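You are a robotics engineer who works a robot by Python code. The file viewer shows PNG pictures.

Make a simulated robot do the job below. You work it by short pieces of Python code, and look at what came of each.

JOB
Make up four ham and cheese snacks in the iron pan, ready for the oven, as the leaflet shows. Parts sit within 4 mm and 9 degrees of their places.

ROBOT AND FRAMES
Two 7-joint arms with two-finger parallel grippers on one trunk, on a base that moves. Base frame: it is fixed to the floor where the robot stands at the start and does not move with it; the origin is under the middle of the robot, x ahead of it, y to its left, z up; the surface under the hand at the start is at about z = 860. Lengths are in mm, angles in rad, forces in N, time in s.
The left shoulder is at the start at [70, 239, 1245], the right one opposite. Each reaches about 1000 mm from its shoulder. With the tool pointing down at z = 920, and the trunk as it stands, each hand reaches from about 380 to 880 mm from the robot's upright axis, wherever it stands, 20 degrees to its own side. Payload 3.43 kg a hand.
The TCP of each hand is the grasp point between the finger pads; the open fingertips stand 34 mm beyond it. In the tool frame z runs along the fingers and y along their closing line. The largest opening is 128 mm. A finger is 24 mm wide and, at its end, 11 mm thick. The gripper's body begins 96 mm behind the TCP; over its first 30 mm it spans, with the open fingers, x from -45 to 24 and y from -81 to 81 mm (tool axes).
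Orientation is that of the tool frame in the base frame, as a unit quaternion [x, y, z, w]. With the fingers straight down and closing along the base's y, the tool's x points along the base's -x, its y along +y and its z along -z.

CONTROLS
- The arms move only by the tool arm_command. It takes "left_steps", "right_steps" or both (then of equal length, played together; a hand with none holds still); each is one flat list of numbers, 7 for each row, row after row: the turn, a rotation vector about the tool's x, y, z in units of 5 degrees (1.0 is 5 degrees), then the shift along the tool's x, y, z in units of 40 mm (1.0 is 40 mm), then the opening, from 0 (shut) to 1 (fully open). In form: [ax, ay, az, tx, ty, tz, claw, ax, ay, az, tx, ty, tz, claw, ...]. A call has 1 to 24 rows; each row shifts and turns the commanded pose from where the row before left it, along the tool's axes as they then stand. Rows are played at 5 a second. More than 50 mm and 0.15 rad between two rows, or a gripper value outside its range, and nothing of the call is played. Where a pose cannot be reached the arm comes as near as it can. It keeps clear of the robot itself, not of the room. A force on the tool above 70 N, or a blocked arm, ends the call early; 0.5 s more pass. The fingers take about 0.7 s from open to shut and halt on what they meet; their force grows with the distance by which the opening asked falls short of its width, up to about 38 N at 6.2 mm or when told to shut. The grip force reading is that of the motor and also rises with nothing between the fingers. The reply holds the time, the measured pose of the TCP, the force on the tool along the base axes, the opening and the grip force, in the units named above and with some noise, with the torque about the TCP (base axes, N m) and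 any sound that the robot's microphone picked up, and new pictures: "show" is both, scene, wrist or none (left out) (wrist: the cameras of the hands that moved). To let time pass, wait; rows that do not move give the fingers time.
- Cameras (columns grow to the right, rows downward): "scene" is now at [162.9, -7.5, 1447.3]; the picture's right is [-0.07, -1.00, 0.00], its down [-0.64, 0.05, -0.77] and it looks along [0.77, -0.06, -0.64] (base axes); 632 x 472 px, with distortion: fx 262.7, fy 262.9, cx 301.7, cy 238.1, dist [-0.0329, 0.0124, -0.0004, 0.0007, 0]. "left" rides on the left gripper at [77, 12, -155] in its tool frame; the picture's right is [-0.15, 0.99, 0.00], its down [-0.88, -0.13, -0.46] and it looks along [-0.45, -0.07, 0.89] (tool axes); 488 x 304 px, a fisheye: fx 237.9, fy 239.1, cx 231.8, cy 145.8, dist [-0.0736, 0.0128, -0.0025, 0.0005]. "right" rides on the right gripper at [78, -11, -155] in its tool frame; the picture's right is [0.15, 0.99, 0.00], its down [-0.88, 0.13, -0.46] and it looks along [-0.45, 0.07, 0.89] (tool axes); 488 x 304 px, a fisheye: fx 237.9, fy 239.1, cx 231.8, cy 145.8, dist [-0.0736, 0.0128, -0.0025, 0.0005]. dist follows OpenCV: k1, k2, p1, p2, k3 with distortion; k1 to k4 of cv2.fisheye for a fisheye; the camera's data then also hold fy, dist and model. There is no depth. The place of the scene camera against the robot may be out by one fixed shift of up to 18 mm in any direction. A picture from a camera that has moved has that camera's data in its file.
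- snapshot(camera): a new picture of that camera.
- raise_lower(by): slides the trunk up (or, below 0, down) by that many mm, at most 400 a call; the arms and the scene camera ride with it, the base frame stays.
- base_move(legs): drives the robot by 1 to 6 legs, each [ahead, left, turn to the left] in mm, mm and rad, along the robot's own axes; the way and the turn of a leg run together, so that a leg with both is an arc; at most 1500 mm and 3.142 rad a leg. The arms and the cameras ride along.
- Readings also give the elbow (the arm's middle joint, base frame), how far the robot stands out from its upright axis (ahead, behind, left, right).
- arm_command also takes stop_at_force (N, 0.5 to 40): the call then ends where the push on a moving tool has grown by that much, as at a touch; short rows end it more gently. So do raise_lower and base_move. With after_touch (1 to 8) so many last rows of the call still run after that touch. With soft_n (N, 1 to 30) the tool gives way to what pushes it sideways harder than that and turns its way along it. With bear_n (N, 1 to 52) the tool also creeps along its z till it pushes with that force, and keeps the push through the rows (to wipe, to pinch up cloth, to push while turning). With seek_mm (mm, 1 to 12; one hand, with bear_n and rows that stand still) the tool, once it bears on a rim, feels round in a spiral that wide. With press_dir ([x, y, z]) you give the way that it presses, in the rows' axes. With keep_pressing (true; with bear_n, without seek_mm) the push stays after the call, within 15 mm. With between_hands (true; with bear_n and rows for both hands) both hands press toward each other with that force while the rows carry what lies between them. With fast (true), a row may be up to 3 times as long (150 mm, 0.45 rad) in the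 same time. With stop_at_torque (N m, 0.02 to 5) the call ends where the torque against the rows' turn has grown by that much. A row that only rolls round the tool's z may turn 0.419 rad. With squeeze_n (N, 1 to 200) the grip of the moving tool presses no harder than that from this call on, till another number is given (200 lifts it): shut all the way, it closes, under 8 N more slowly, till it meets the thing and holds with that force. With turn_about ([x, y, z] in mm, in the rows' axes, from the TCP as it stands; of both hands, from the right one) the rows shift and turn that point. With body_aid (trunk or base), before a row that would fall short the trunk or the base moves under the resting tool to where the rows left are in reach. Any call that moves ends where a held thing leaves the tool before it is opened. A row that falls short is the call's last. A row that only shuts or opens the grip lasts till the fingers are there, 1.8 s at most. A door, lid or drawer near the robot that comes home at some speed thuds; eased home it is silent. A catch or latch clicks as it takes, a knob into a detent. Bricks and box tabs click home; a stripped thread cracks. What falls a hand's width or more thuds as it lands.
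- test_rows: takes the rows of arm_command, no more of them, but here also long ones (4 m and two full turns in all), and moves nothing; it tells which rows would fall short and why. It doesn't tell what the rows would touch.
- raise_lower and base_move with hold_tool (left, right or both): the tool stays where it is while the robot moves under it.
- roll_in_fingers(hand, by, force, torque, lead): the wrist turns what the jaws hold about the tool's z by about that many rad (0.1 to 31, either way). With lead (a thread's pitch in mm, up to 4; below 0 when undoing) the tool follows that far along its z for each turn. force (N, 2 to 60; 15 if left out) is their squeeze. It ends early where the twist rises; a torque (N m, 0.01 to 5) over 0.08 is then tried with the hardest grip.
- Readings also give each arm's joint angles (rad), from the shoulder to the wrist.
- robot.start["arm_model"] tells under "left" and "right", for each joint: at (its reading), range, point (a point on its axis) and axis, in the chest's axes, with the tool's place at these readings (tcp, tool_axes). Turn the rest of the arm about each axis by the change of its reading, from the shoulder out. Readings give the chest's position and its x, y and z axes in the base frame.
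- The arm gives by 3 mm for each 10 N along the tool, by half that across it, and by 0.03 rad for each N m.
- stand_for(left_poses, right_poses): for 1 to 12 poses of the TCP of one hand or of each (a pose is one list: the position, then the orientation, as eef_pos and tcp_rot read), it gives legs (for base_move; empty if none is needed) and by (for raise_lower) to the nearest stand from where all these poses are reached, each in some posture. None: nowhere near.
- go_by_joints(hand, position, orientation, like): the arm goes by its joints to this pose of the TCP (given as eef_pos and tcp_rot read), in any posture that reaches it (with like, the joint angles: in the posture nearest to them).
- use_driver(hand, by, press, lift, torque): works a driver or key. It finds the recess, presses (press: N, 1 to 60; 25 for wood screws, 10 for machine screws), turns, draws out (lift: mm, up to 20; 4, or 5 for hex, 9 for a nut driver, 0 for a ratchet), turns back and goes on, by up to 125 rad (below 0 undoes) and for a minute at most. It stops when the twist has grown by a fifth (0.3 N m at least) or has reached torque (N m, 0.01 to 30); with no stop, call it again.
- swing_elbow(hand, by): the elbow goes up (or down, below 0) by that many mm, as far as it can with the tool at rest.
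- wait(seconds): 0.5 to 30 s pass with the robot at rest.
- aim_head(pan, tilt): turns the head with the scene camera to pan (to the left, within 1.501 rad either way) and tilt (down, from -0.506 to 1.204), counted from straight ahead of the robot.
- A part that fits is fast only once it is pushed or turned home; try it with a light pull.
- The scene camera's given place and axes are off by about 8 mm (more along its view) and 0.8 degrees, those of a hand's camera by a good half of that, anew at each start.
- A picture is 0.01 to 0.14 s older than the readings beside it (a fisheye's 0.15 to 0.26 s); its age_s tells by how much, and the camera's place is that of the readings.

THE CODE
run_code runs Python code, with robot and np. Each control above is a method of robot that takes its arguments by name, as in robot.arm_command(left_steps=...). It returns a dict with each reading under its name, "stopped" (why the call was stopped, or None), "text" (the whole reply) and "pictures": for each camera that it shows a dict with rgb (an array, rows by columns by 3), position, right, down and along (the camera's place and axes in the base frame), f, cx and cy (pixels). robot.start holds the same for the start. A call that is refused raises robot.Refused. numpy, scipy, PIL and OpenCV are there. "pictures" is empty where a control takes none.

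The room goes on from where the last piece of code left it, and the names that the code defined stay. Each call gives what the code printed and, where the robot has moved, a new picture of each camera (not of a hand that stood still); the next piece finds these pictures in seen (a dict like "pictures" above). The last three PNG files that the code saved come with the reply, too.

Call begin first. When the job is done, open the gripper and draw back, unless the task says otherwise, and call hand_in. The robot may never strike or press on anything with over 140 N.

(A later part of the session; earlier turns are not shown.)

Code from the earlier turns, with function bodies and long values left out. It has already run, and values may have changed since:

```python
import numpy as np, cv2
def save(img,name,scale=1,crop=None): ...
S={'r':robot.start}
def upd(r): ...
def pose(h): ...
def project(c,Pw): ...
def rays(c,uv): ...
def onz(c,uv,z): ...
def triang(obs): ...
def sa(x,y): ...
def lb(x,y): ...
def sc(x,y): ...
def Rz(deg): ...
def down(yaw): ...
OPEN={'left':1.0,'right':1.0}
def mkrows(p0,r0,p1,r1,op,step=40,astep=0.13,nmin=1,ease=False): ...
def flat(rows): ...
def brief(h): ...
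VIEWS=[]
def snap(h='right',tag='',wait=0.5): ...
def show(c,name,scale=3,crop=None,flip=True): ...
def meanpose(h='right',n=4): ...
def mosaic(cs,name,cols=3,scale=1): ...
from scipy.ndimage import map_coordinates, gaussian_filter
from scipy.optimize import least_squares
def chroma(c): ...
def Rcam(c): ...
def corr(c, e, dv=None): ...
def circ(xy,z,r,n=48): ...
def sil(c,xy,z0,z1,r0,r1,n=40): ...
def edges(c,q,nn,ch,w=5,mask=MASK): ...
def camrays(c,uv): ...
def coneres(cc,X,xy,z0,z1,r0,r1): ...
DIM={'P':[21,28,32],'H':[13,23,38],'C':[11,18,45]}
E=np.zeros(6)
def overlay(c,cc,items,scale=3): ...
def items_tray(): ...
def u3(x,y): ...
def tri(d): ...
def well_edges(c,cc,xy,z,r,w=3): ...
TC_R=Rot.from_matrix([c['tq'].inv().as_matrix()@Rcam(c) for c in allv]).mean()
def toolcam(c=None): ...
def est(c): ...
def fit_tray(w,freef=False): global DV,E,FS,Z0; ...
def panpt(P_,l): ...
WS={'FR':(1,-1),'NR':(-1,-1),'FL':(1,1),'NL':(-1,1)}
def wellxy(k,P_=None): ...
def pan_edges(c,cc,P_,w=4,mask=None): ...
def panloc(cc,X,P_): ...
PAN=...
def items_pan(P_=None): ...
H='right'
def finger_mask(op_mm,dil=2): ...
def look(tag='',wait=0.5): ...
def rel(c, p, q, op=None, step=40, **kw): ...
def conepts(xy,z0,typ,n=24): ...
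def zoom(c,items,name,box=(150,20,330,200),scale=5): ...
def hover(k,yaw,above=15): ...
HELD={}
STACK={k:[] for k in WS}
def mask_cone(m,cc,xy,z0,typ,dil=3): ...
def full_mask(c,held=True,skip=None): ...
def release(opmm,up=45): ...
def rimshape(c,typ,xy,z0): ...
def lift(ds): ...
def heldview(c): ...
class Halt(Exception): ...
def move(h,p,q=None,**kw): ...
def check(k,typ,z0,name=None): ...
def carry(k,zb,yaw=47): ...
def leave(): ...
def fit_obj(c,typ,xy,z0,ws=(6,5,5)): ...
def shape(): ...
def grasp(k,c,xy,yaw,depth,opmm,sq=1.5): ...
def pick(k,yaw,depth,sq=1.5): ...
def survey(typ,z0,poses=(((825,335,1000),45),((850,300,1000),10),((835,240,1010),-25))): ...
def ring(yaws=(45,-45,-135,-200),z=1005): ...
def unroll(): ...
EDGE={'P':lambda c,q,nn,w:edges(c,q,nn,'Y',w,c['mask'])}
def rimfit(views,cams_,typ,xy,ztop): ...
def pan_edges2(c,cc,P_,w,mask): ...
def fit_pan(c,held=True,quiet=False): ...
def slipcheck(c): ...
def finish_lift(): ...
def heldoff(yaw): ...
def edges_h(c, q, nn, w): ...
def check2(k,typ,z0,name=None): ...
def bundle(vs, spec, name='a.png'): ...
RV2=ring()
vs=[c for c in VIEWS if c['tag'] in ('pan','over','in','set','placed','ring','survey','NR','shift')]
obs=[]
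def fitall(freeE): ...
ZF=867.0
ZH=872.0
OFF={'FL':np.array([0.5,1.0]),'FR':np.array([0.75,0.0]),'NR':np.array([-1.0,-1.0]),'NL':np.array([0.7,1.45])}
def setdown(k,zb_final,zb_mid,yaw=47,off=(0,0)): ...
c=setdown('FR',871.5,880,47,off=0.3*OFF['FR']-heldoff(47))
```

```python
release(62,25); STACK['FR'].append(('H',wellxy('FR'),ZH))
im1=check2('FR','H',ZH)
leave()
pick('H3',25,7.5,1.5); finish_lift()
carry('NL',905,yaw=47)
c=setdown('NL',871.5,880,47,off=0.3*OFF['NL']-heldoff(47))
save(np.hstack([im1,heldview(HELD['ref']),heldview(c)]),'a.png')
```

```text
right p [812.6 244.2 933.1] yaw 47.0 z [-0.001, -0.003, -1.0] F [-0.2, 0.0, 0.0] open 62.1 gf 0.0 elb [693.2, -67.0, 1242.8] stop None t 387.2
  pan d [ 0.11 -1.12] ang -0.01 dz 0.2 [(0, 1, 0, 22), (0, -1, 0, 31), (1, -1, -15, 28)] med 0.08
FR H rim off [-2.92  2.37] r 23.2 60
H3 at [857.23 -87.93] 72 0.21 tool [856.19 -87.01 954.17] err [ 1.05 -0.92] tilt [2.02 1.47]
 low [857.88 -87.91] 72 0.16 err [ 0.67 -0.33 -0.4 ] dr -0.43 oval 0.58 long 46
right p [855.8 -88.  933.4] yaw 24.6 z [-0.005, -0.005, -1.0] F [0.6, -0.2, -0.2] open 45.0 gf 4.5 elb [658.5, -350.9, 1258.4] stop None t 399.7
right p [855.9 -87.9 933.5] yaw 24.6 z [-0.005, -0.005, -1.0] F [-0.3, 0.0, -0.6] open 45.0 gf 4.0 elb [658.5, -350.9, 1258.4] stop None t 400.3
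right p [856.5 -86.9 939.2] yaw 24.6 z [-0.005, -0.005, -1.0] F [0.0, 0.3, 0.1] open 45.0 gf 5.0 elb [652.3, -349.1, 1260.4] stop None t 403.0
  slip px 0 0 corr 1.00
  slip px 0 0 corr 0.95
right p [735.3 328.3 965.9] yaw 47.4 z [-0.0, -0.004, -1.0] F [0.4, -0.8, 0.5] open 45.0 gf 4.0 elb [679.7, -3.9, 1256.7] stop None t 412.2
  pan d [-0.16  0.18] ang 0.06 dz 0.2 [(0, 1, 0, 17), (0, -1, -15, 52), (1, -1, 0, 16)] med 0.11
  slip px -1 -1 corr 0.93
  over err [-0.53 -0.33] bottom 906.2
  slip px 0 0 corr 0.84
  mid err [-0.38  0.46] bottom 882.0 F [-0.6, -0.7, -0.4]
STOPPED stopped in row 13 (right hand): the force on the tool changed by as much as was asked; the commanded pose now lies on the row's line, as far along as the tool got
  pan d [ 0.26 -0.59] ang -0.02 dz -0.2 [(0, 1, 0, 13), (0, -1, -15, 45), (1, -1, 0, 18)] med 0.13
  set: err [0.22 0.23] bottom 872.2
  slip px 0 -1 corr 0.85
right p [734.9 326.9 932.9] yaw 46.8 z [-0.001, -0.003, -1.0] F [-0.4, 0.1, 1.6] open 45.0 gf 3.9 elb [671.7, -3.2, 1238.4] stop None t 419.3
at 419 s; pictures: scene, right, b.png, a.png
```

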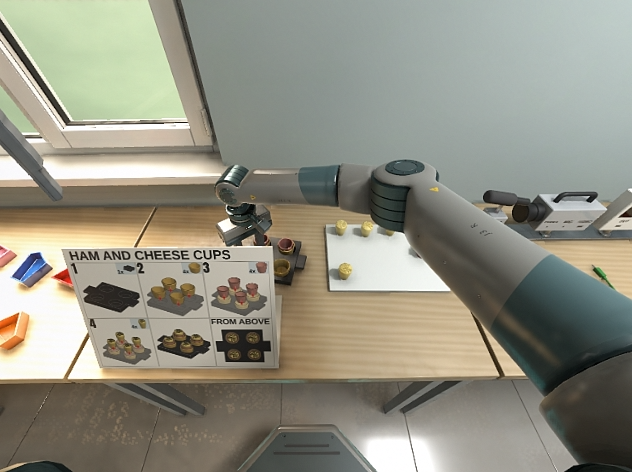

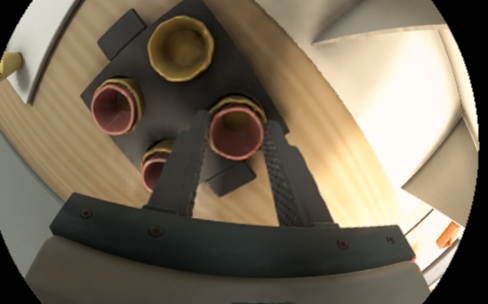

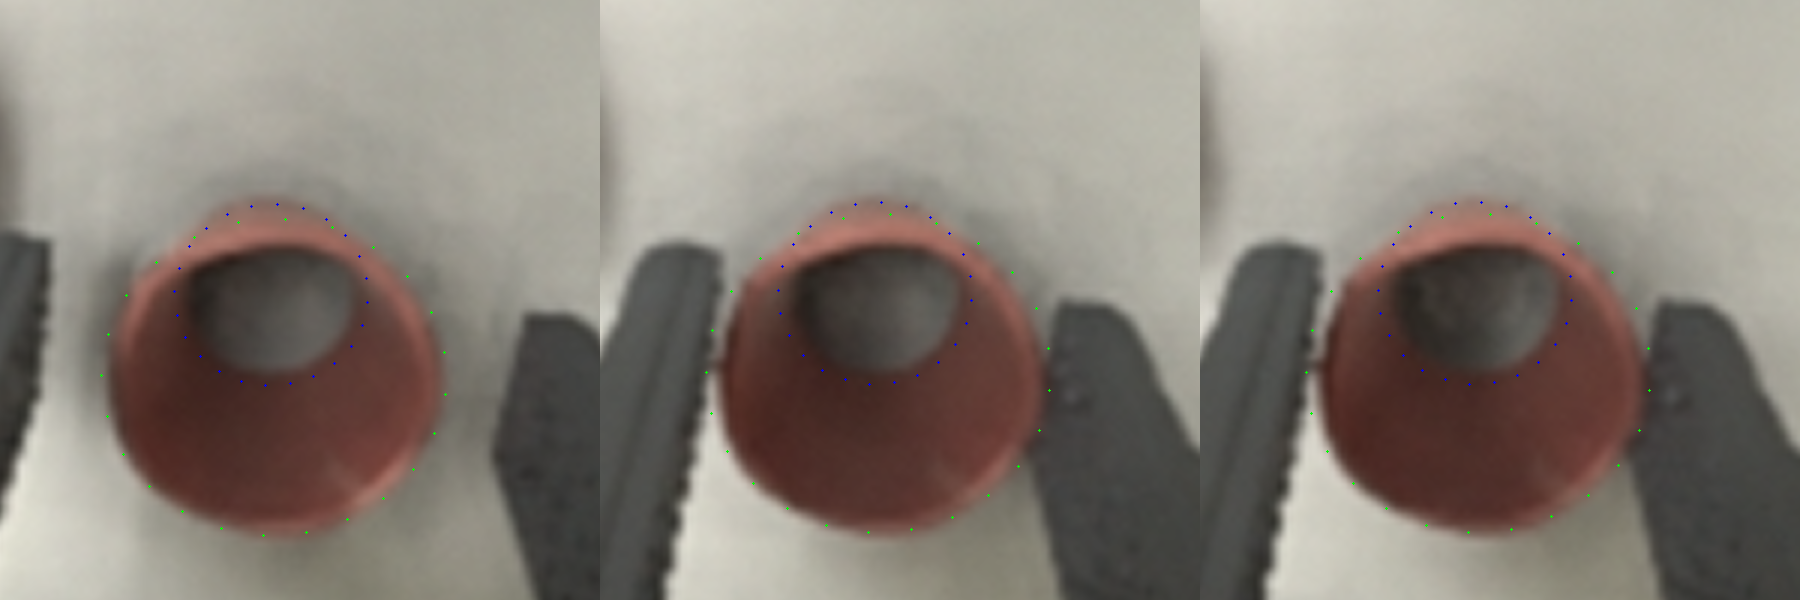

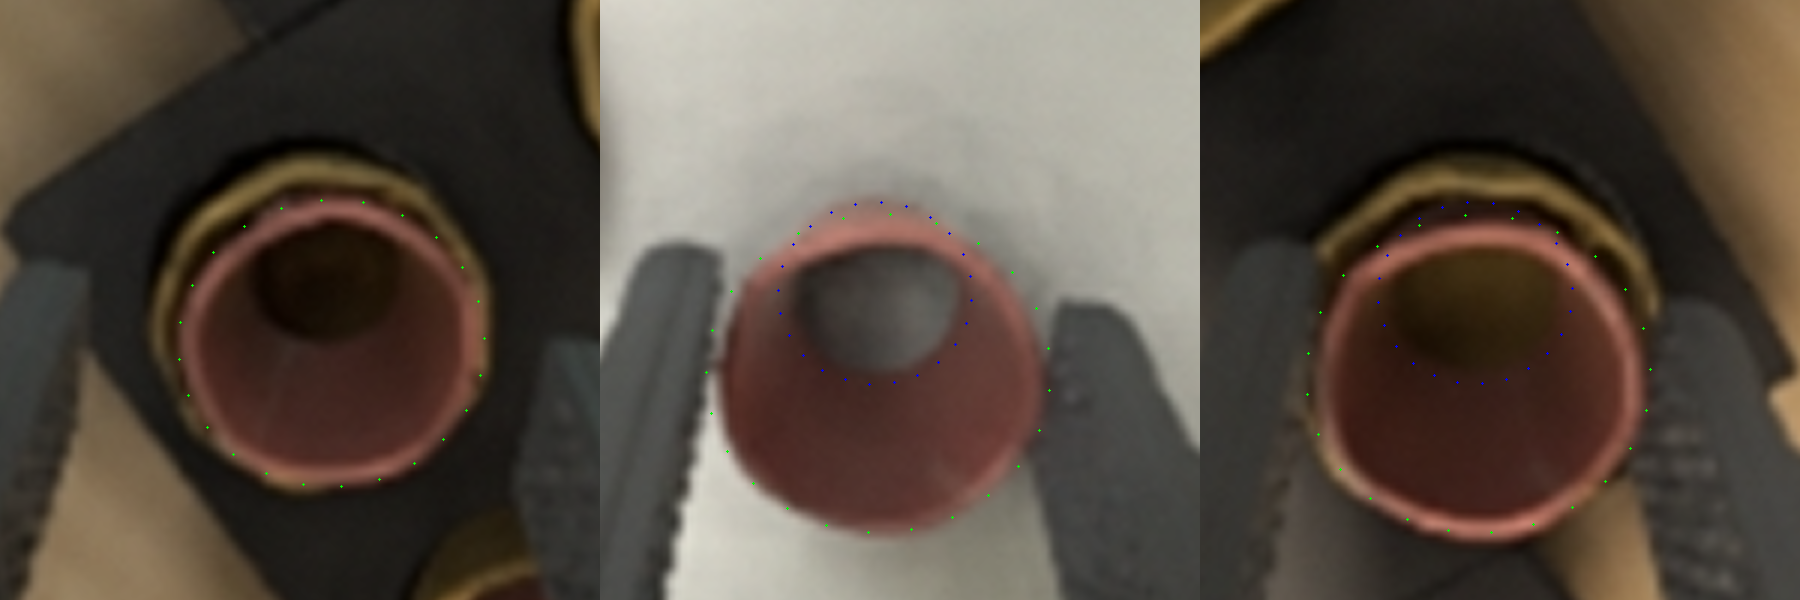

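```python
def rimpos(c,k,typ,ztop,quiet=False):
    P_=fit_pan(c,False,True); r1=DIM[typ][1]; x=np.r_[wellxy(k,P_),r1]; cc=c['cc']
    for w in (4,3):
        q=project(cc,circ(x[:2],ztop,x[2],60)); ctr=q.mean(0); nn=(q-ctr)/np.linalg.norm(q-ctr,axis=1)[:,None]
        X=camrays(c,EDGE[typ](c,q,nn,w))
        s=least_squares(lambda x:np.r_[coneres(cc,X,x[:2],ztop,ztop,x[2],x[2]),(x[2]-r1)*2],x,loss='soft_l1',f_scale=0.5); x=s.x
    if not quiet: print(k,typ,'rim off',x[:2]-wellxy(k,P_),'r %.1f'%x[2],len(X),'tool off',c['p'][:2]-wellxy(k,P_),'z %.1f'%c['p'][2])
    return x,P_
def setop(mm,n=3):
    OPEN[H]=mm/128; r=upd(robot.arm_command(right_steps=flat([[0]*6+[OPEN[H]]]*n),show='none'))
    if r['stopped']: print('STOPPED',r['stopped'])
ims=[]
def shot(k,typ,zt):
    c=look('rel'); x,P_=rimpos(c,k,typ,zt); ims.append(zoom(c,[],None,(192,75,282,165),5)); return c
lift([0.6,0.6]); shot('NL','H',905); brief(H)
setop(49); shot('NL','H',905); brief(H)
setop(54); shot('NL','H',905); brief(H)
HELD.clear(); lift([2,4,8,8,3]); shot('NL','H',905)
STACK['NL'].append(('H',wellxy('NL'),ZH))
save(np.hstack(ims),'a.png')
```

```text
NL H rim off [0.72 1.43] r 23.4 35 tool off [-0.36  0.08] z 934.2
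right p [735.1 328.2 934.4] yaw 46.8 z [-0.001, -0.003, -1.0] F [0.3, 1.0, 0.3] open 45.0 gf 3.5 elb [674.3, -3.6, 1238.3] stop None t 420.2
NL H rim off [0.82 0.85] r 23.2 38 tool off [-0.06  0.23] z 934.1
right p [735.2 328.4 934.3] yaw 46.8 z [-0.003, -0.003, -1.0] F [-0.4, 0.0, 0.5] open 49.0 gf 0.1 elb [674.1, -0.8, 1237.3] stop None t 421.7
NL H rim off [0.62 0.06] r 23.0 45 tool off [-0.82 -0.23] z 932.5
right p [733.6 328.1 932.1] yaw 46.8 z [-0.004, 0.0, -1.0] F [-0.5, 0.0, 0.2] open 54.3 gf 0.1 elb [674.4, -6.0, 1237.5] stop None t 423.6
NL H rim off [0.84 0.7 ] r 23.2 53 tool off [-0.14  0.25] z 958.8
at 426 s; pictures: scene, right, a.png
```

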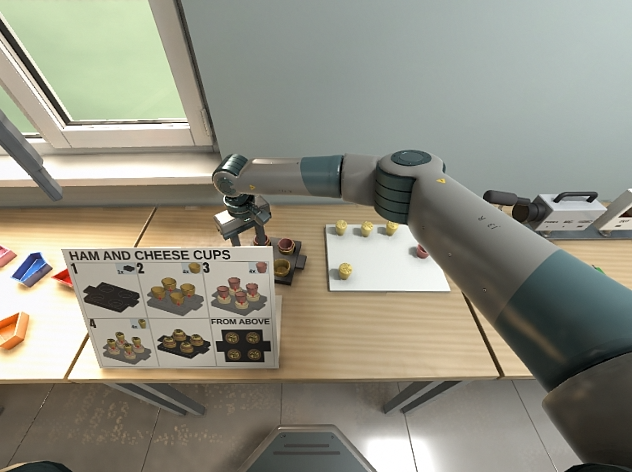

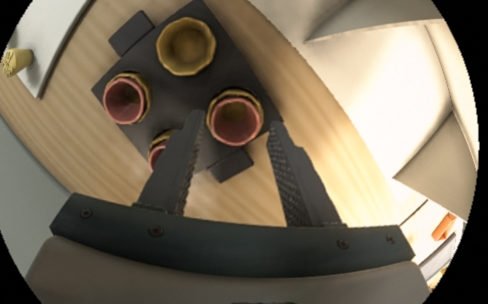

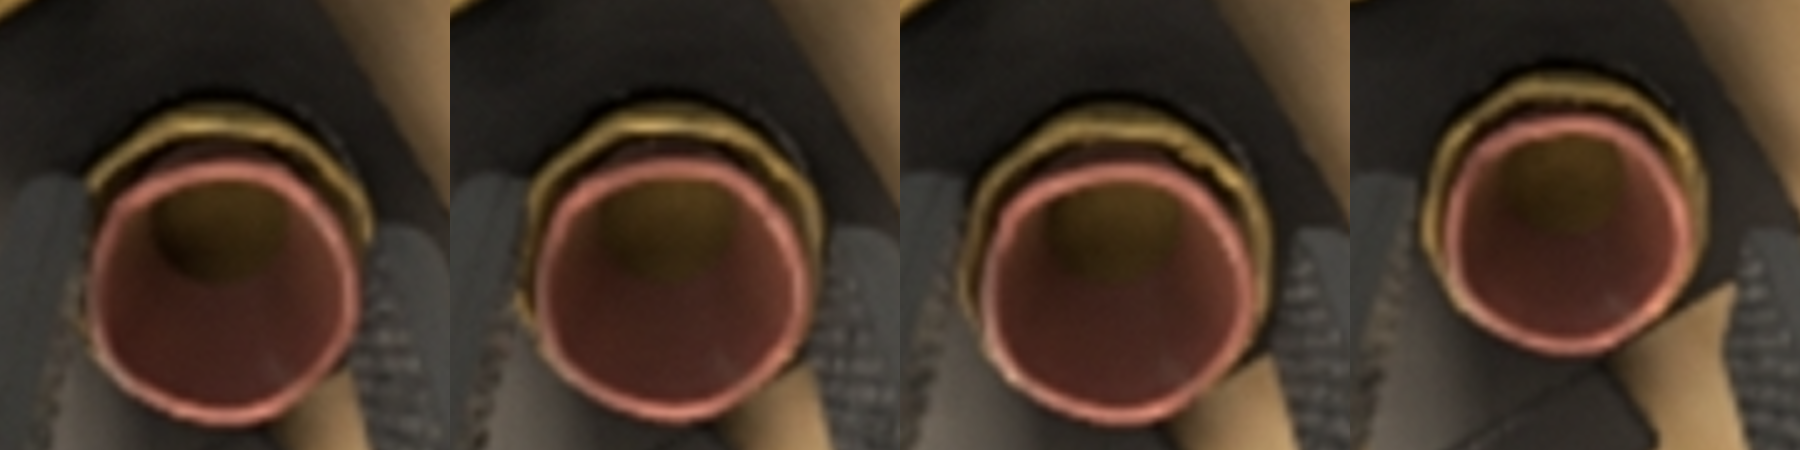

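```python
def soft_release(k,typ,zt):
    global ims
    ims=[]
    w=S['r']['right_opening']
    lift([0.6,0.6]); shot(k,typ,zt); brief(H)
    setop(w+4); shot(k,typ,zt)
    setop(w+9); shot(k,typ,zt)
    HELD.clear(); lift([2,4,8,8,3]); shot(k,typ,zt)
    save(np.hstack(ims),'a.png')
leave()
pick('H4',20,7.0,1.5); finish_lift()
carry('NR',905,yaw=48)
c=setdown('NR',872.0,880,48,off=0.3*OFF['NR']-heldoff(48))
save(np.hstack([heldview(HELD['ref']),heldview(c)]),'c.png')
```

```text
H4 at [ 864.44 -170.03] 72 0.15 tool [ 862.95 -168.96  954.22] err [ 1.49 -1.07] tilt [4.42 1.16]
H4 at [ 865.29 -170.34] 72 0.14 tool [ 865.03 -170.18  955.44] err [ 0.26 -0.16] tilt [-3.94  0.72]
 low [ 865.82 -170.08] 69 0.23 err [-0.52  0.56 -0.17] dr -0.37 oval 0.26 long 69
right p [ 865.9 -170.1  933.7] yaw 19.8 z [-0.002, -0.002, -1.0] F [-0.1, 0.1, -0.1] open 45.6 gf 1.6 elb [628.6, -397.7, 1263.5] stop None t 438.3
right p [ 865.9 -170.1  933.7] yaw 19.8 z [-0.002, -0.002, -1.0] F [-0.5, 0.8, -0.4] open 45.6 gf 1.4 elb [628.6, -397.7, 1263.5] stop None t 438.9
right p [ 866.7 -169.7  939.3] yaw 19.8 z [-0.002, -0.002, -1.0] F [-0.2, 0.3, 0.3] open 45.6 gf 1.4 elb [628.3, -398.5, 1266.3] stop None t 441.6
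  slip px 0 0 corr 0.99
  slip px -1 0 corr 0.95
right p [732.6 246.5 964.6] yaw 47.8 z [-0.006, 0.004, -1.0] F [0.1, -0.4, -0.4] open 45.6 gf 1.9 elb [699.8, -92.0, 1251.9] stop None t 450.4
  pan d [-0.26 -1.48] ang -0.04 dz -0.1 [(0, 1, 0, 6), (0, -1, -15, 30), (1, -1, -15, 31)] med 0.09
  slip px -1 -1 corr 0.89
  over err [0.24 0.12] bottom 904.7
  slip px 0 1 corr 0.70
  mid err [ 0.43 -0.06] bottom 881.2 F [0.3, 0.0, 0.2]
STOPPED stopped in row 12 (right hand): the force on the tool changed by as much as was asked; the commanded pose now lies on the row's line, as far along as the tool got
  pan d [ 0.69 -0.89] ang -0.01 dz -0.4 [(0, 1, 0, 6), (0, -1, -15, 24), (1, -1, -15, 31)] med 0.08
  set: err [0.13 0.28] bottom 871.6
  slip px 0 0 corr 0.75
right p [733.6 246.3 933. ] yaw 48.4 z [0.004, 0.006, -1.0] F [0.0, 0.3, 0.3] open 45.6 gf 1.6 elb [695.4, -88.7, 1232.3] stop None t 457.1
at 457 s; pictures: scene, right, b.png, c.png
```

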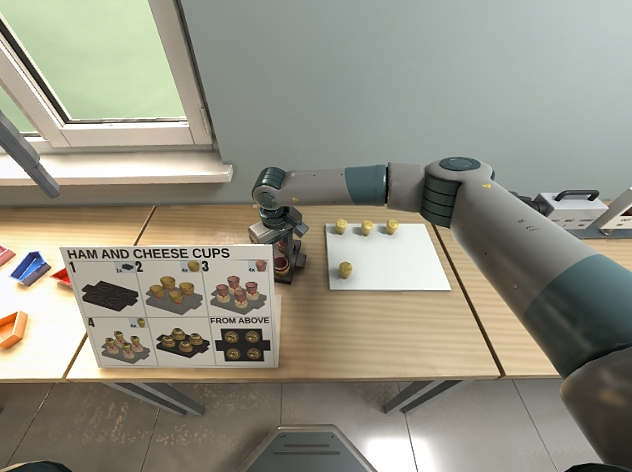

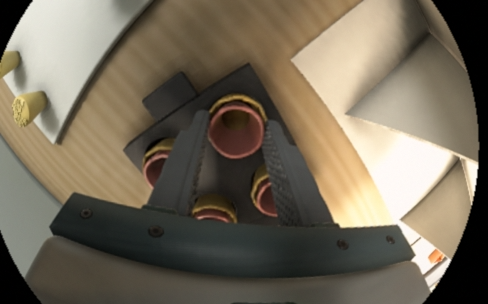

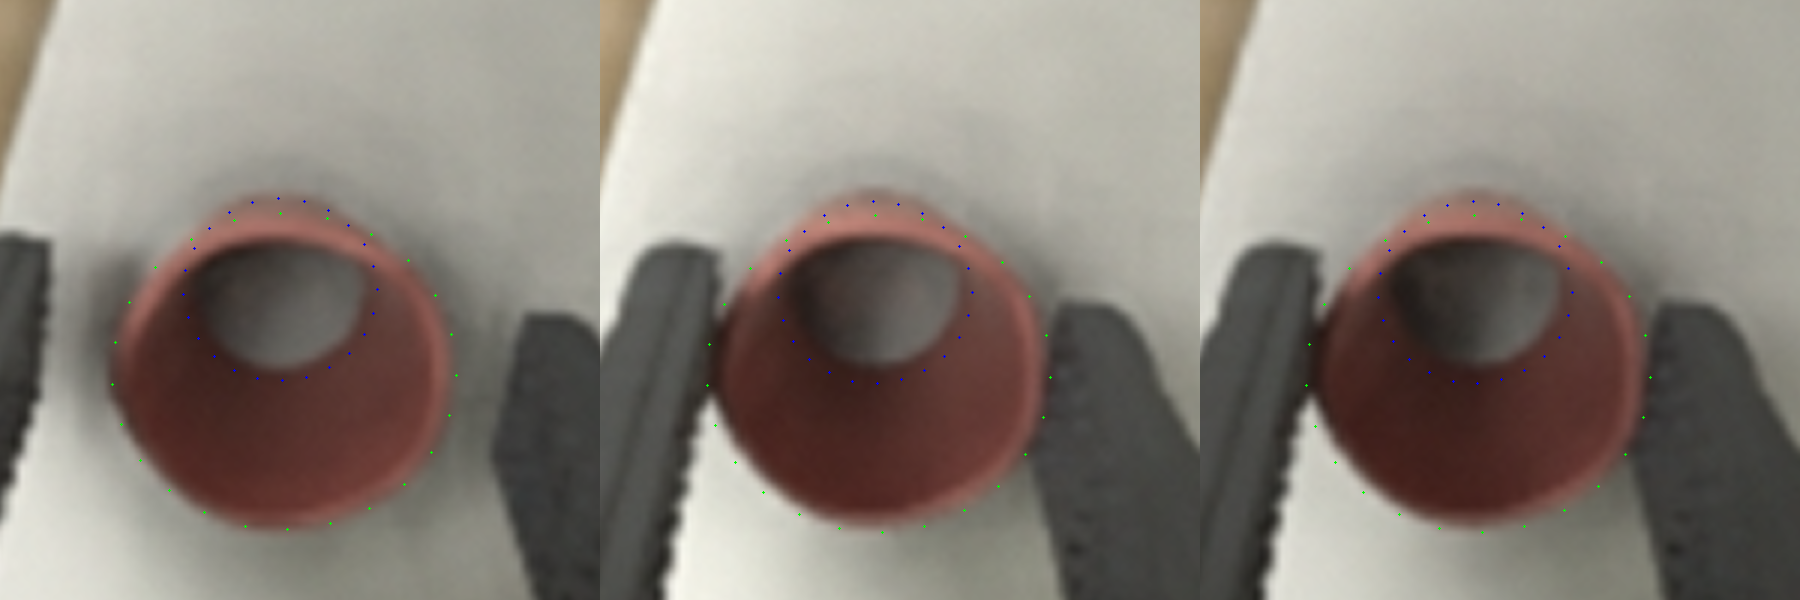

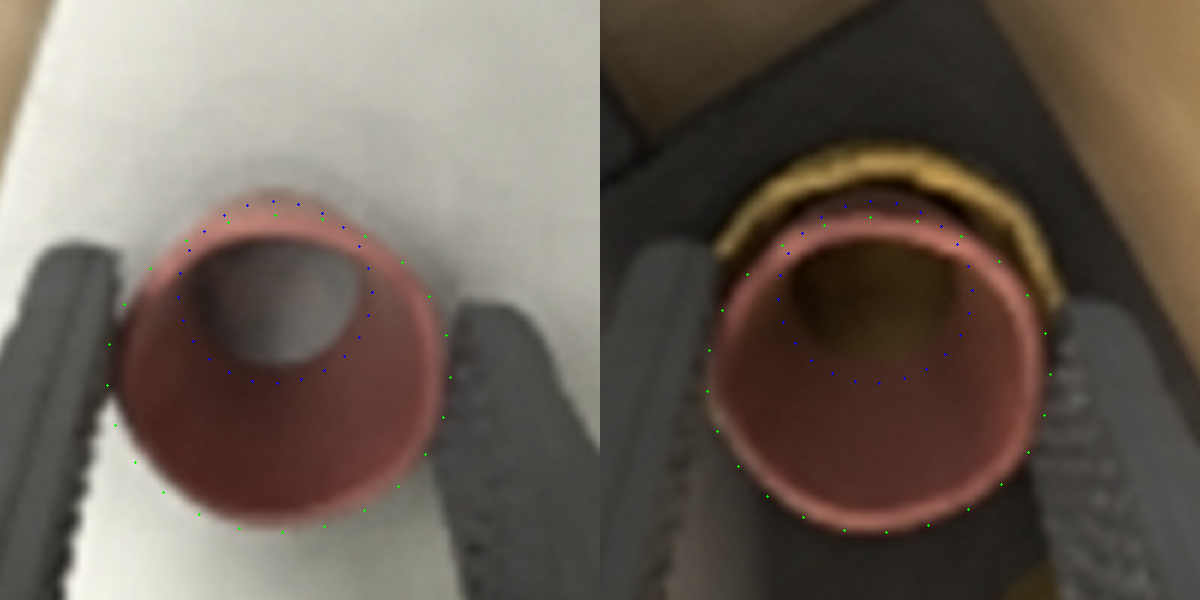

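```python
soft_release('NR','H',905); STACK['NR'].append(('H',wellxy('NR'),ZH))
lift([8,12,10]); move(H,(790,260,1000),down(45))
RV3=ring(); unroll()
def edges_p(c,q,nn,w):
    # pastry's outer rim, leaving out places where ham lies over it
    e=edges(c,q,nn,'Y',w,c['mask'])
    if len(e)==0: return e
    if 'HR' not in chroma(c): edges_h(c,q[:1],nn[:1],3)
    ctr=q.mean(0); n=np.array([nn[np.argmin(np.linalg.norm(q-p,axis=1))] for p in e]); i=e-1.2*n
    hr=map_coordinates(c['chr']['HR'],[i[:,1],i[:,0]],order=1); y=map_coordinates(c['chr']['Y'],[i[:,1],i[:,0]],order=1)
    return e[hr<0.12*y]
EDGE['P']=edges_p
Q3p,C3p=bundle(RV3,{k:('P',894) for k in WS},'c.png')
Q3,C3=bundle(RV3,{k:('H',904) for k in WS},'b.png')
```

```text
NR H rim off [0.01 0.14] r 23.5 35 tool off [-0.38 -0.47] z 934.4
right p [732.8 245.6 934.2] yaw 48.4 z [0.004, 0.006, -1.0] F [0.4, 0.4, 0.5] open 45.6 gf 1.0 elb [695.6, -89.0, 1234.5] stop None t 458.2
NR H rim off [-0.25 -0.26] r 23.1 38 tool off [-0.31 -0.33] z 934.3
NR H rim off [-0.14 -0.41] r 23.1 45 tool off [ 0.04 -0.34] z 933.9
NR H rim off [-0.04 -0.52] r 23.1 54 tool off [-0.29 -0.07] z 958.8
pan [774.22 287.37] -1.02 z 876.5 med 0.12
FR P off [-1.18  2.2 ] top 892.6 (over pan 16.1) r 27.7 79
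NR P off [-1.01 -1.22] top 893.8 (over pan 17.3) r 27.8 60
FL P off [0.84 1.11] top 895.2 (over pan 18.7) r 27.9 73
NL P off [0.54 1.48] top 894.6 (over pan 18.1) r 27.9 58
pan [774.21 287.36] -1.01 z 876.4 med 0.13
FR H off [-2.73  2.32] top 903.9 (over pan 27.5) r 23.5 209
NR H off [-0.05 -0.57] top 903.6 (over pan 27.1) r 23.4 196
FL H off [1.45 1.82] top 903.9 (over pan 27.5) r 23.4 210
NL H off [0.79 1.51] top 904.0 (over pan 27.6) r 23.4 197
at 485 s; pictures: scene, right, a.png, c.png, b.png
```

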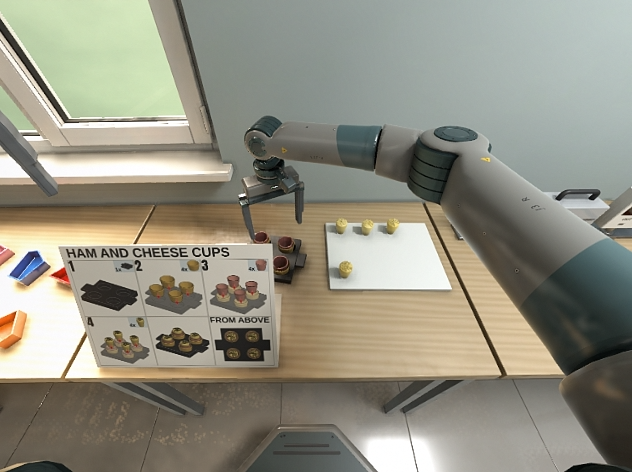

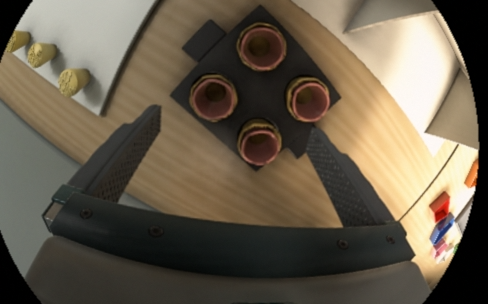

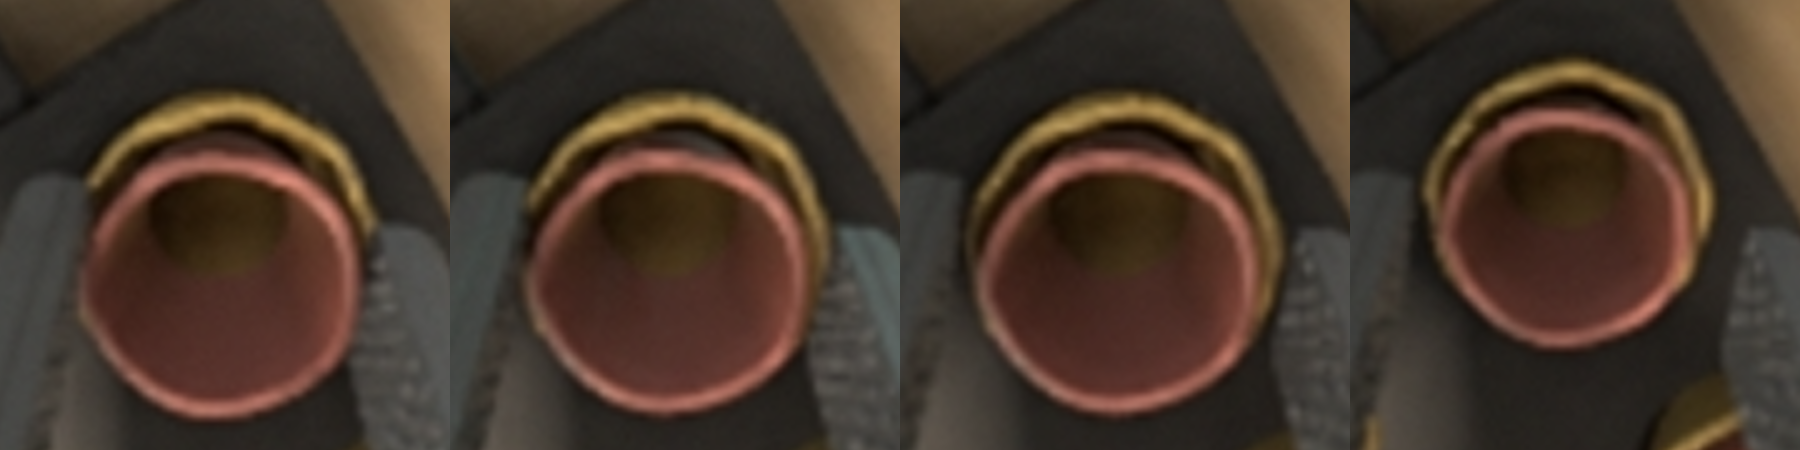

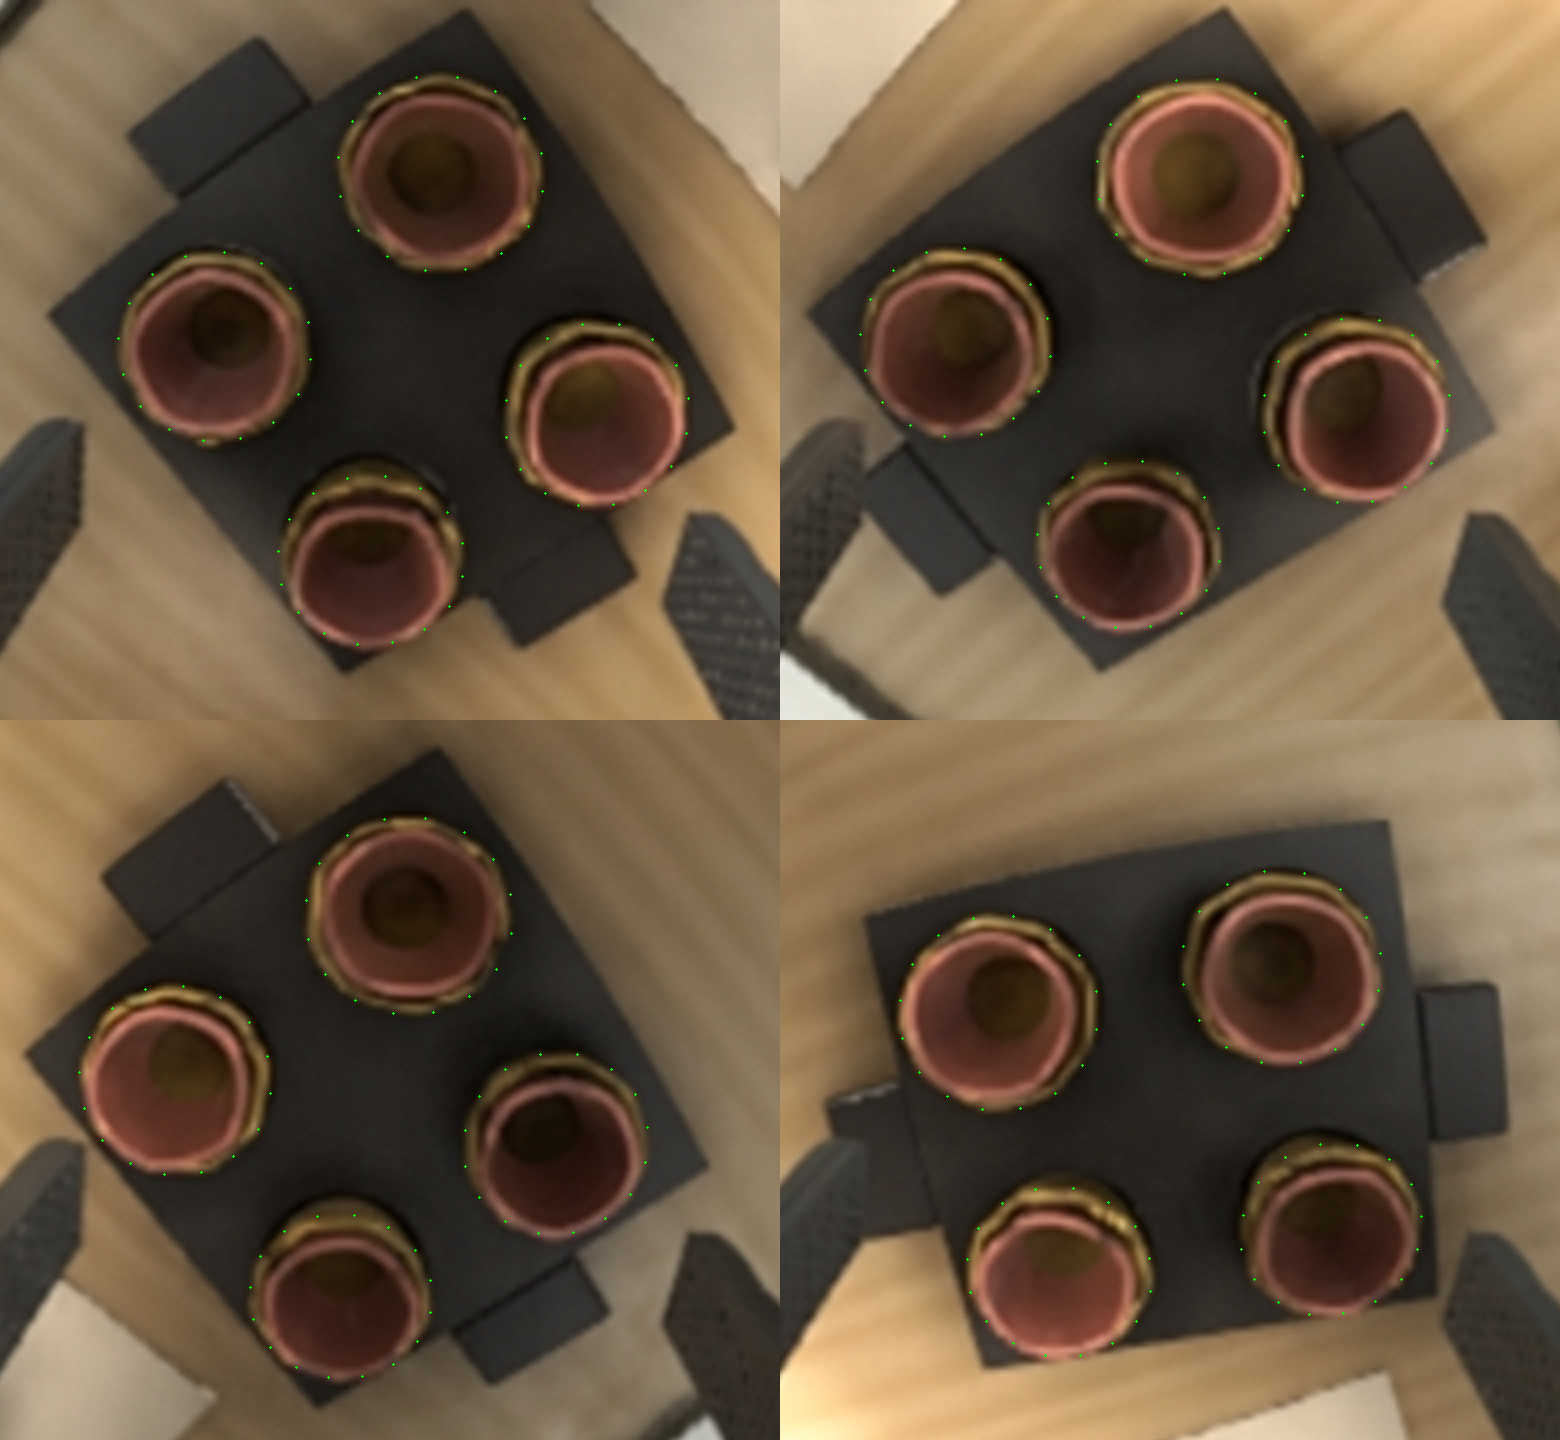

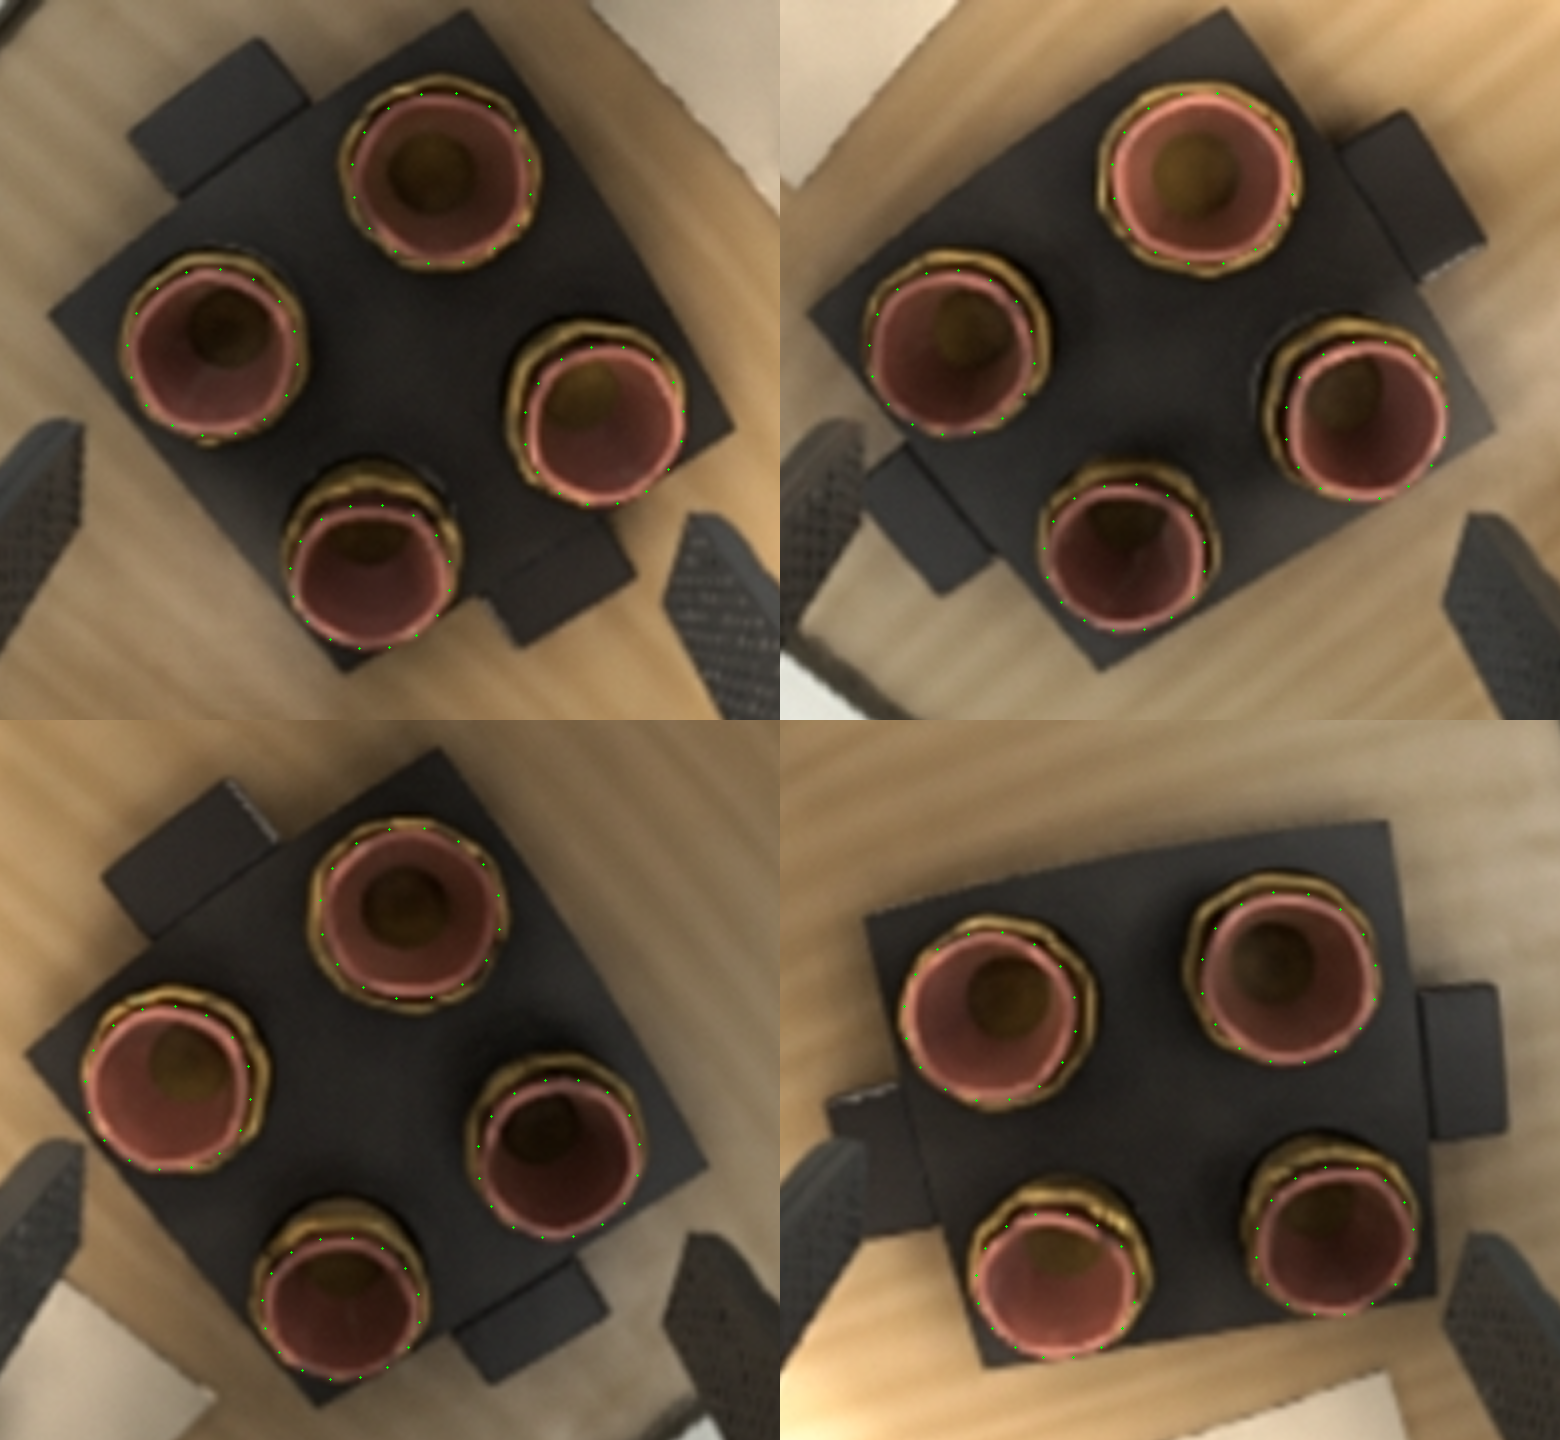

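```python
def nudge(k,offP,offH,yaw=47,typ='H',ztop=905):
    global ims
    ims=[]
    offP=np.array(offP);offH=np.array(offH); d=offP-offH
    p,_=pose(H); move(H,(*wellxy(k),990),down(yaw),op=68/128)
    move(H,(*(wellxy(k)+offP),ztop+34+10),down(yaw),step=20)
    zt=920.5
    c=look('n'); x,P_=rimpos(c,k,typ,ztop); rel(c,(*(x[:2]+d),zt),down(yaw),step=8)
    for i in range(4):
        c=look('n'); x,P_=rimpos(c,k,typ,ztop); err=np.r_[x[:2]+d,zt]-c['p']; print(' err',err)
        if np.linalg.norm(err[:2])<0.9 and abs(err[2])<1.5: break
        if i<3: rel(c,(*(x[:2]+d),zt),c['q'])
    ims.append(zoom(c,[],None,(192,85,282,175),5))
    HELD.clear(); HELD.update(k=k,typ='P',zb=c['p'][2]-ZF); e0=err[:2].copy(); z0=c['p'][2]
    OPEN[H]=0.0
    upd(robot.arm_command(right_steps=flat([[0]*7]*3),squeeze_n=1.5,show='none')); upd(robot.wait(seconds=0.5)); brief(H)
    ex=np.array([np.cos(np.radians(yaw)),np.sin(np.radians(yaw))]); hx=(e0@ex)*ex
    goal=0.5*(d@ex)*ex
    lift([1,1])
    for i in range(4):
        c=look('shift'); P_=fit_pan(c,quiet=True); err=wellxy(k,P_)+goal-hx-c['p'][:2]; print(' shift err',err,'dz %.1f'%(c['p'][2]-z0))
        if np.linalg.norm(err)<0.7 or i==3: break
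        rel(c,(*(c['p'][:2]+err),z0+2),c['q'],step=2)
    ims.append(zoom(c,[],None,(192,85,282,175),5))
    rel(c,(*(c['p'][:2]+err),z0+0.3),c['q'],step=1)
    c=look('set'); P_=fit_pan(c,quiet=True); print(' set err',wellxy(k,P_)+goal-hx-c['p'][:2],'dz %.1f'%(c['p'][2]-z0)); brief(H)
    w=S['r']['right_opening']; setop(w+4); setop(w+8); setop(w+16); HELD.clear()
    shot(k,typ,ztop); lift([2,4,8,10,10,4]); shot(k,typ,ztop)
    save(np.hstack(ims),'a.png')
nudge('FR',(-1.6,2.2),(-2.73,2.32))
```

```text
FR H rim off [-2.95  2.4 ] r 23.2 60 tool off [-3.01  4.39] z 948.5
FR H rim off [-2.85  2.73] r 23.2 56 tool off [-1.44  1.92] z 921.6
 err [-0.28  0.68 -1.14]
right p [811.4 247.  921. ] yaw 46.9 z [0.004, 0.006, -1.0] F [-0.4, 0.5, 1.2] open 50.5 gf 3.5 elb [691.1, -66.0, 1229.2] stop None t 494.5
 shift err [ 0.96 -1.71] dz 1.6
 shift err [ 0.38 -0.61] dz 1.4
 shift err [-0.05  0.37] dz 2.0
 set err [-0.1   0.19] dz 0.9
right p [813.9 244.7 922. ] yaw 46.9 z [0.006, 0.007, -1.0] F [-0.5, -0.1, 0.7] open 50.5 gf 3.2 elb [692.7, -70.4, 1233.1] stop None t 499.4
FR H rim off [-0.54 -0.77] r 23.1 60 tool off [0.08 0.19] z 921.8
FR H rim off [-0.28 -0.43] r 23.2 60 tool off [0.31 0.04] z 960.0
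at 505 s; pictures: scene, right, a.png
```

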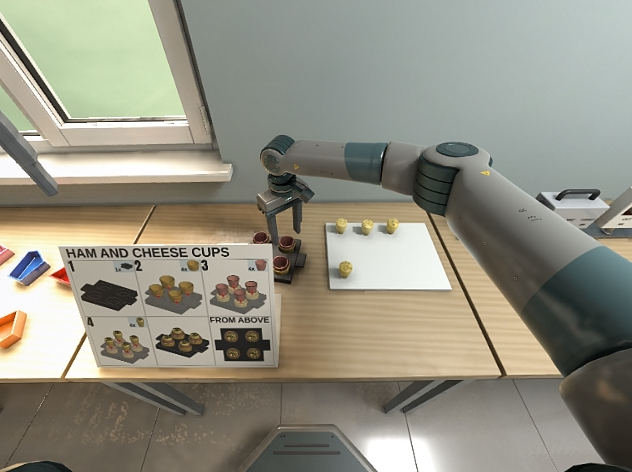

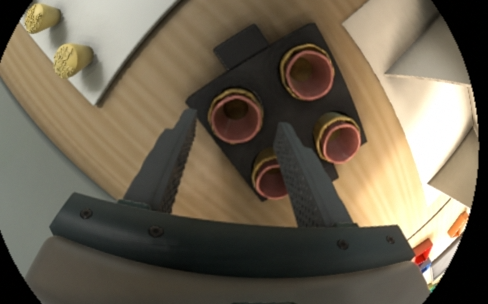

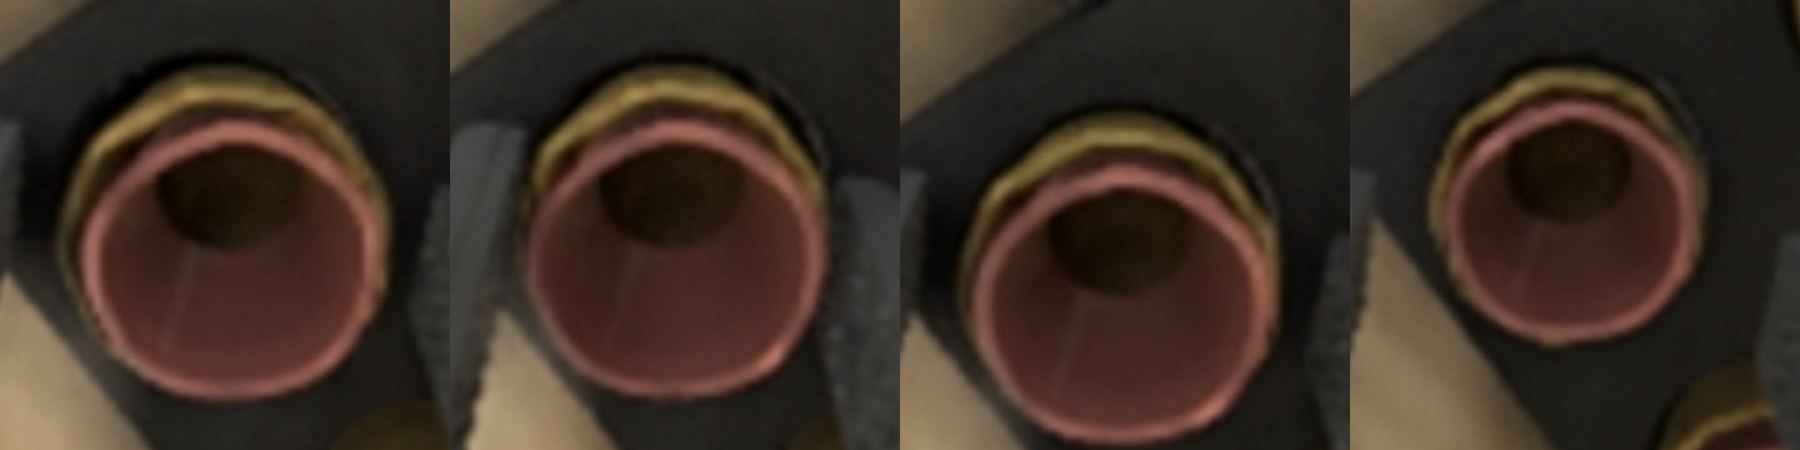

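```python
lift([6,10,8])
nudge('FL',(0.6,1.1),(1.45,1.85))
```

```text
FL H rim off [1.04 1.24] r 23.1 60 tool off [1.76 1.76] z 948.1
FL H rim off [0.96 1.01] r 22.9 60 tool off [0.03 0.69] z 920.2
 err [ 0.08 -0.43  0.26]
right p [814.2 326.  920.7] yaw 47.3 z [-0.002, -0.005, -1.0] F [-0.1, -0.5, 1.5] open 48.7 gf 2.3 elb [656.6, 33.2, 1231.2] stop None t 513.7
 shift err [ 0.1  -0.19] dz 2.6
 set err [-0.41 -0.1 ] dz 0.7
right p [815.2 326.  921.6] yaw 47.3 z [-0.005, -0.004, -1.0] F [0.6, 0.7, -1.1] open 48.7 gf 2.1 elb [659.6, 27.0, 1228.6] stop None t 516.8
FL H rim off [1.34 1.26] r 23.1 56 tool off [0.31 0.18] z 921.1
FL H rim off [1.25 0.99] r 23.1 60 tool off [0.59 0.6 ] z 958.5
at 522 s; pictures: scene, right, a.png
```

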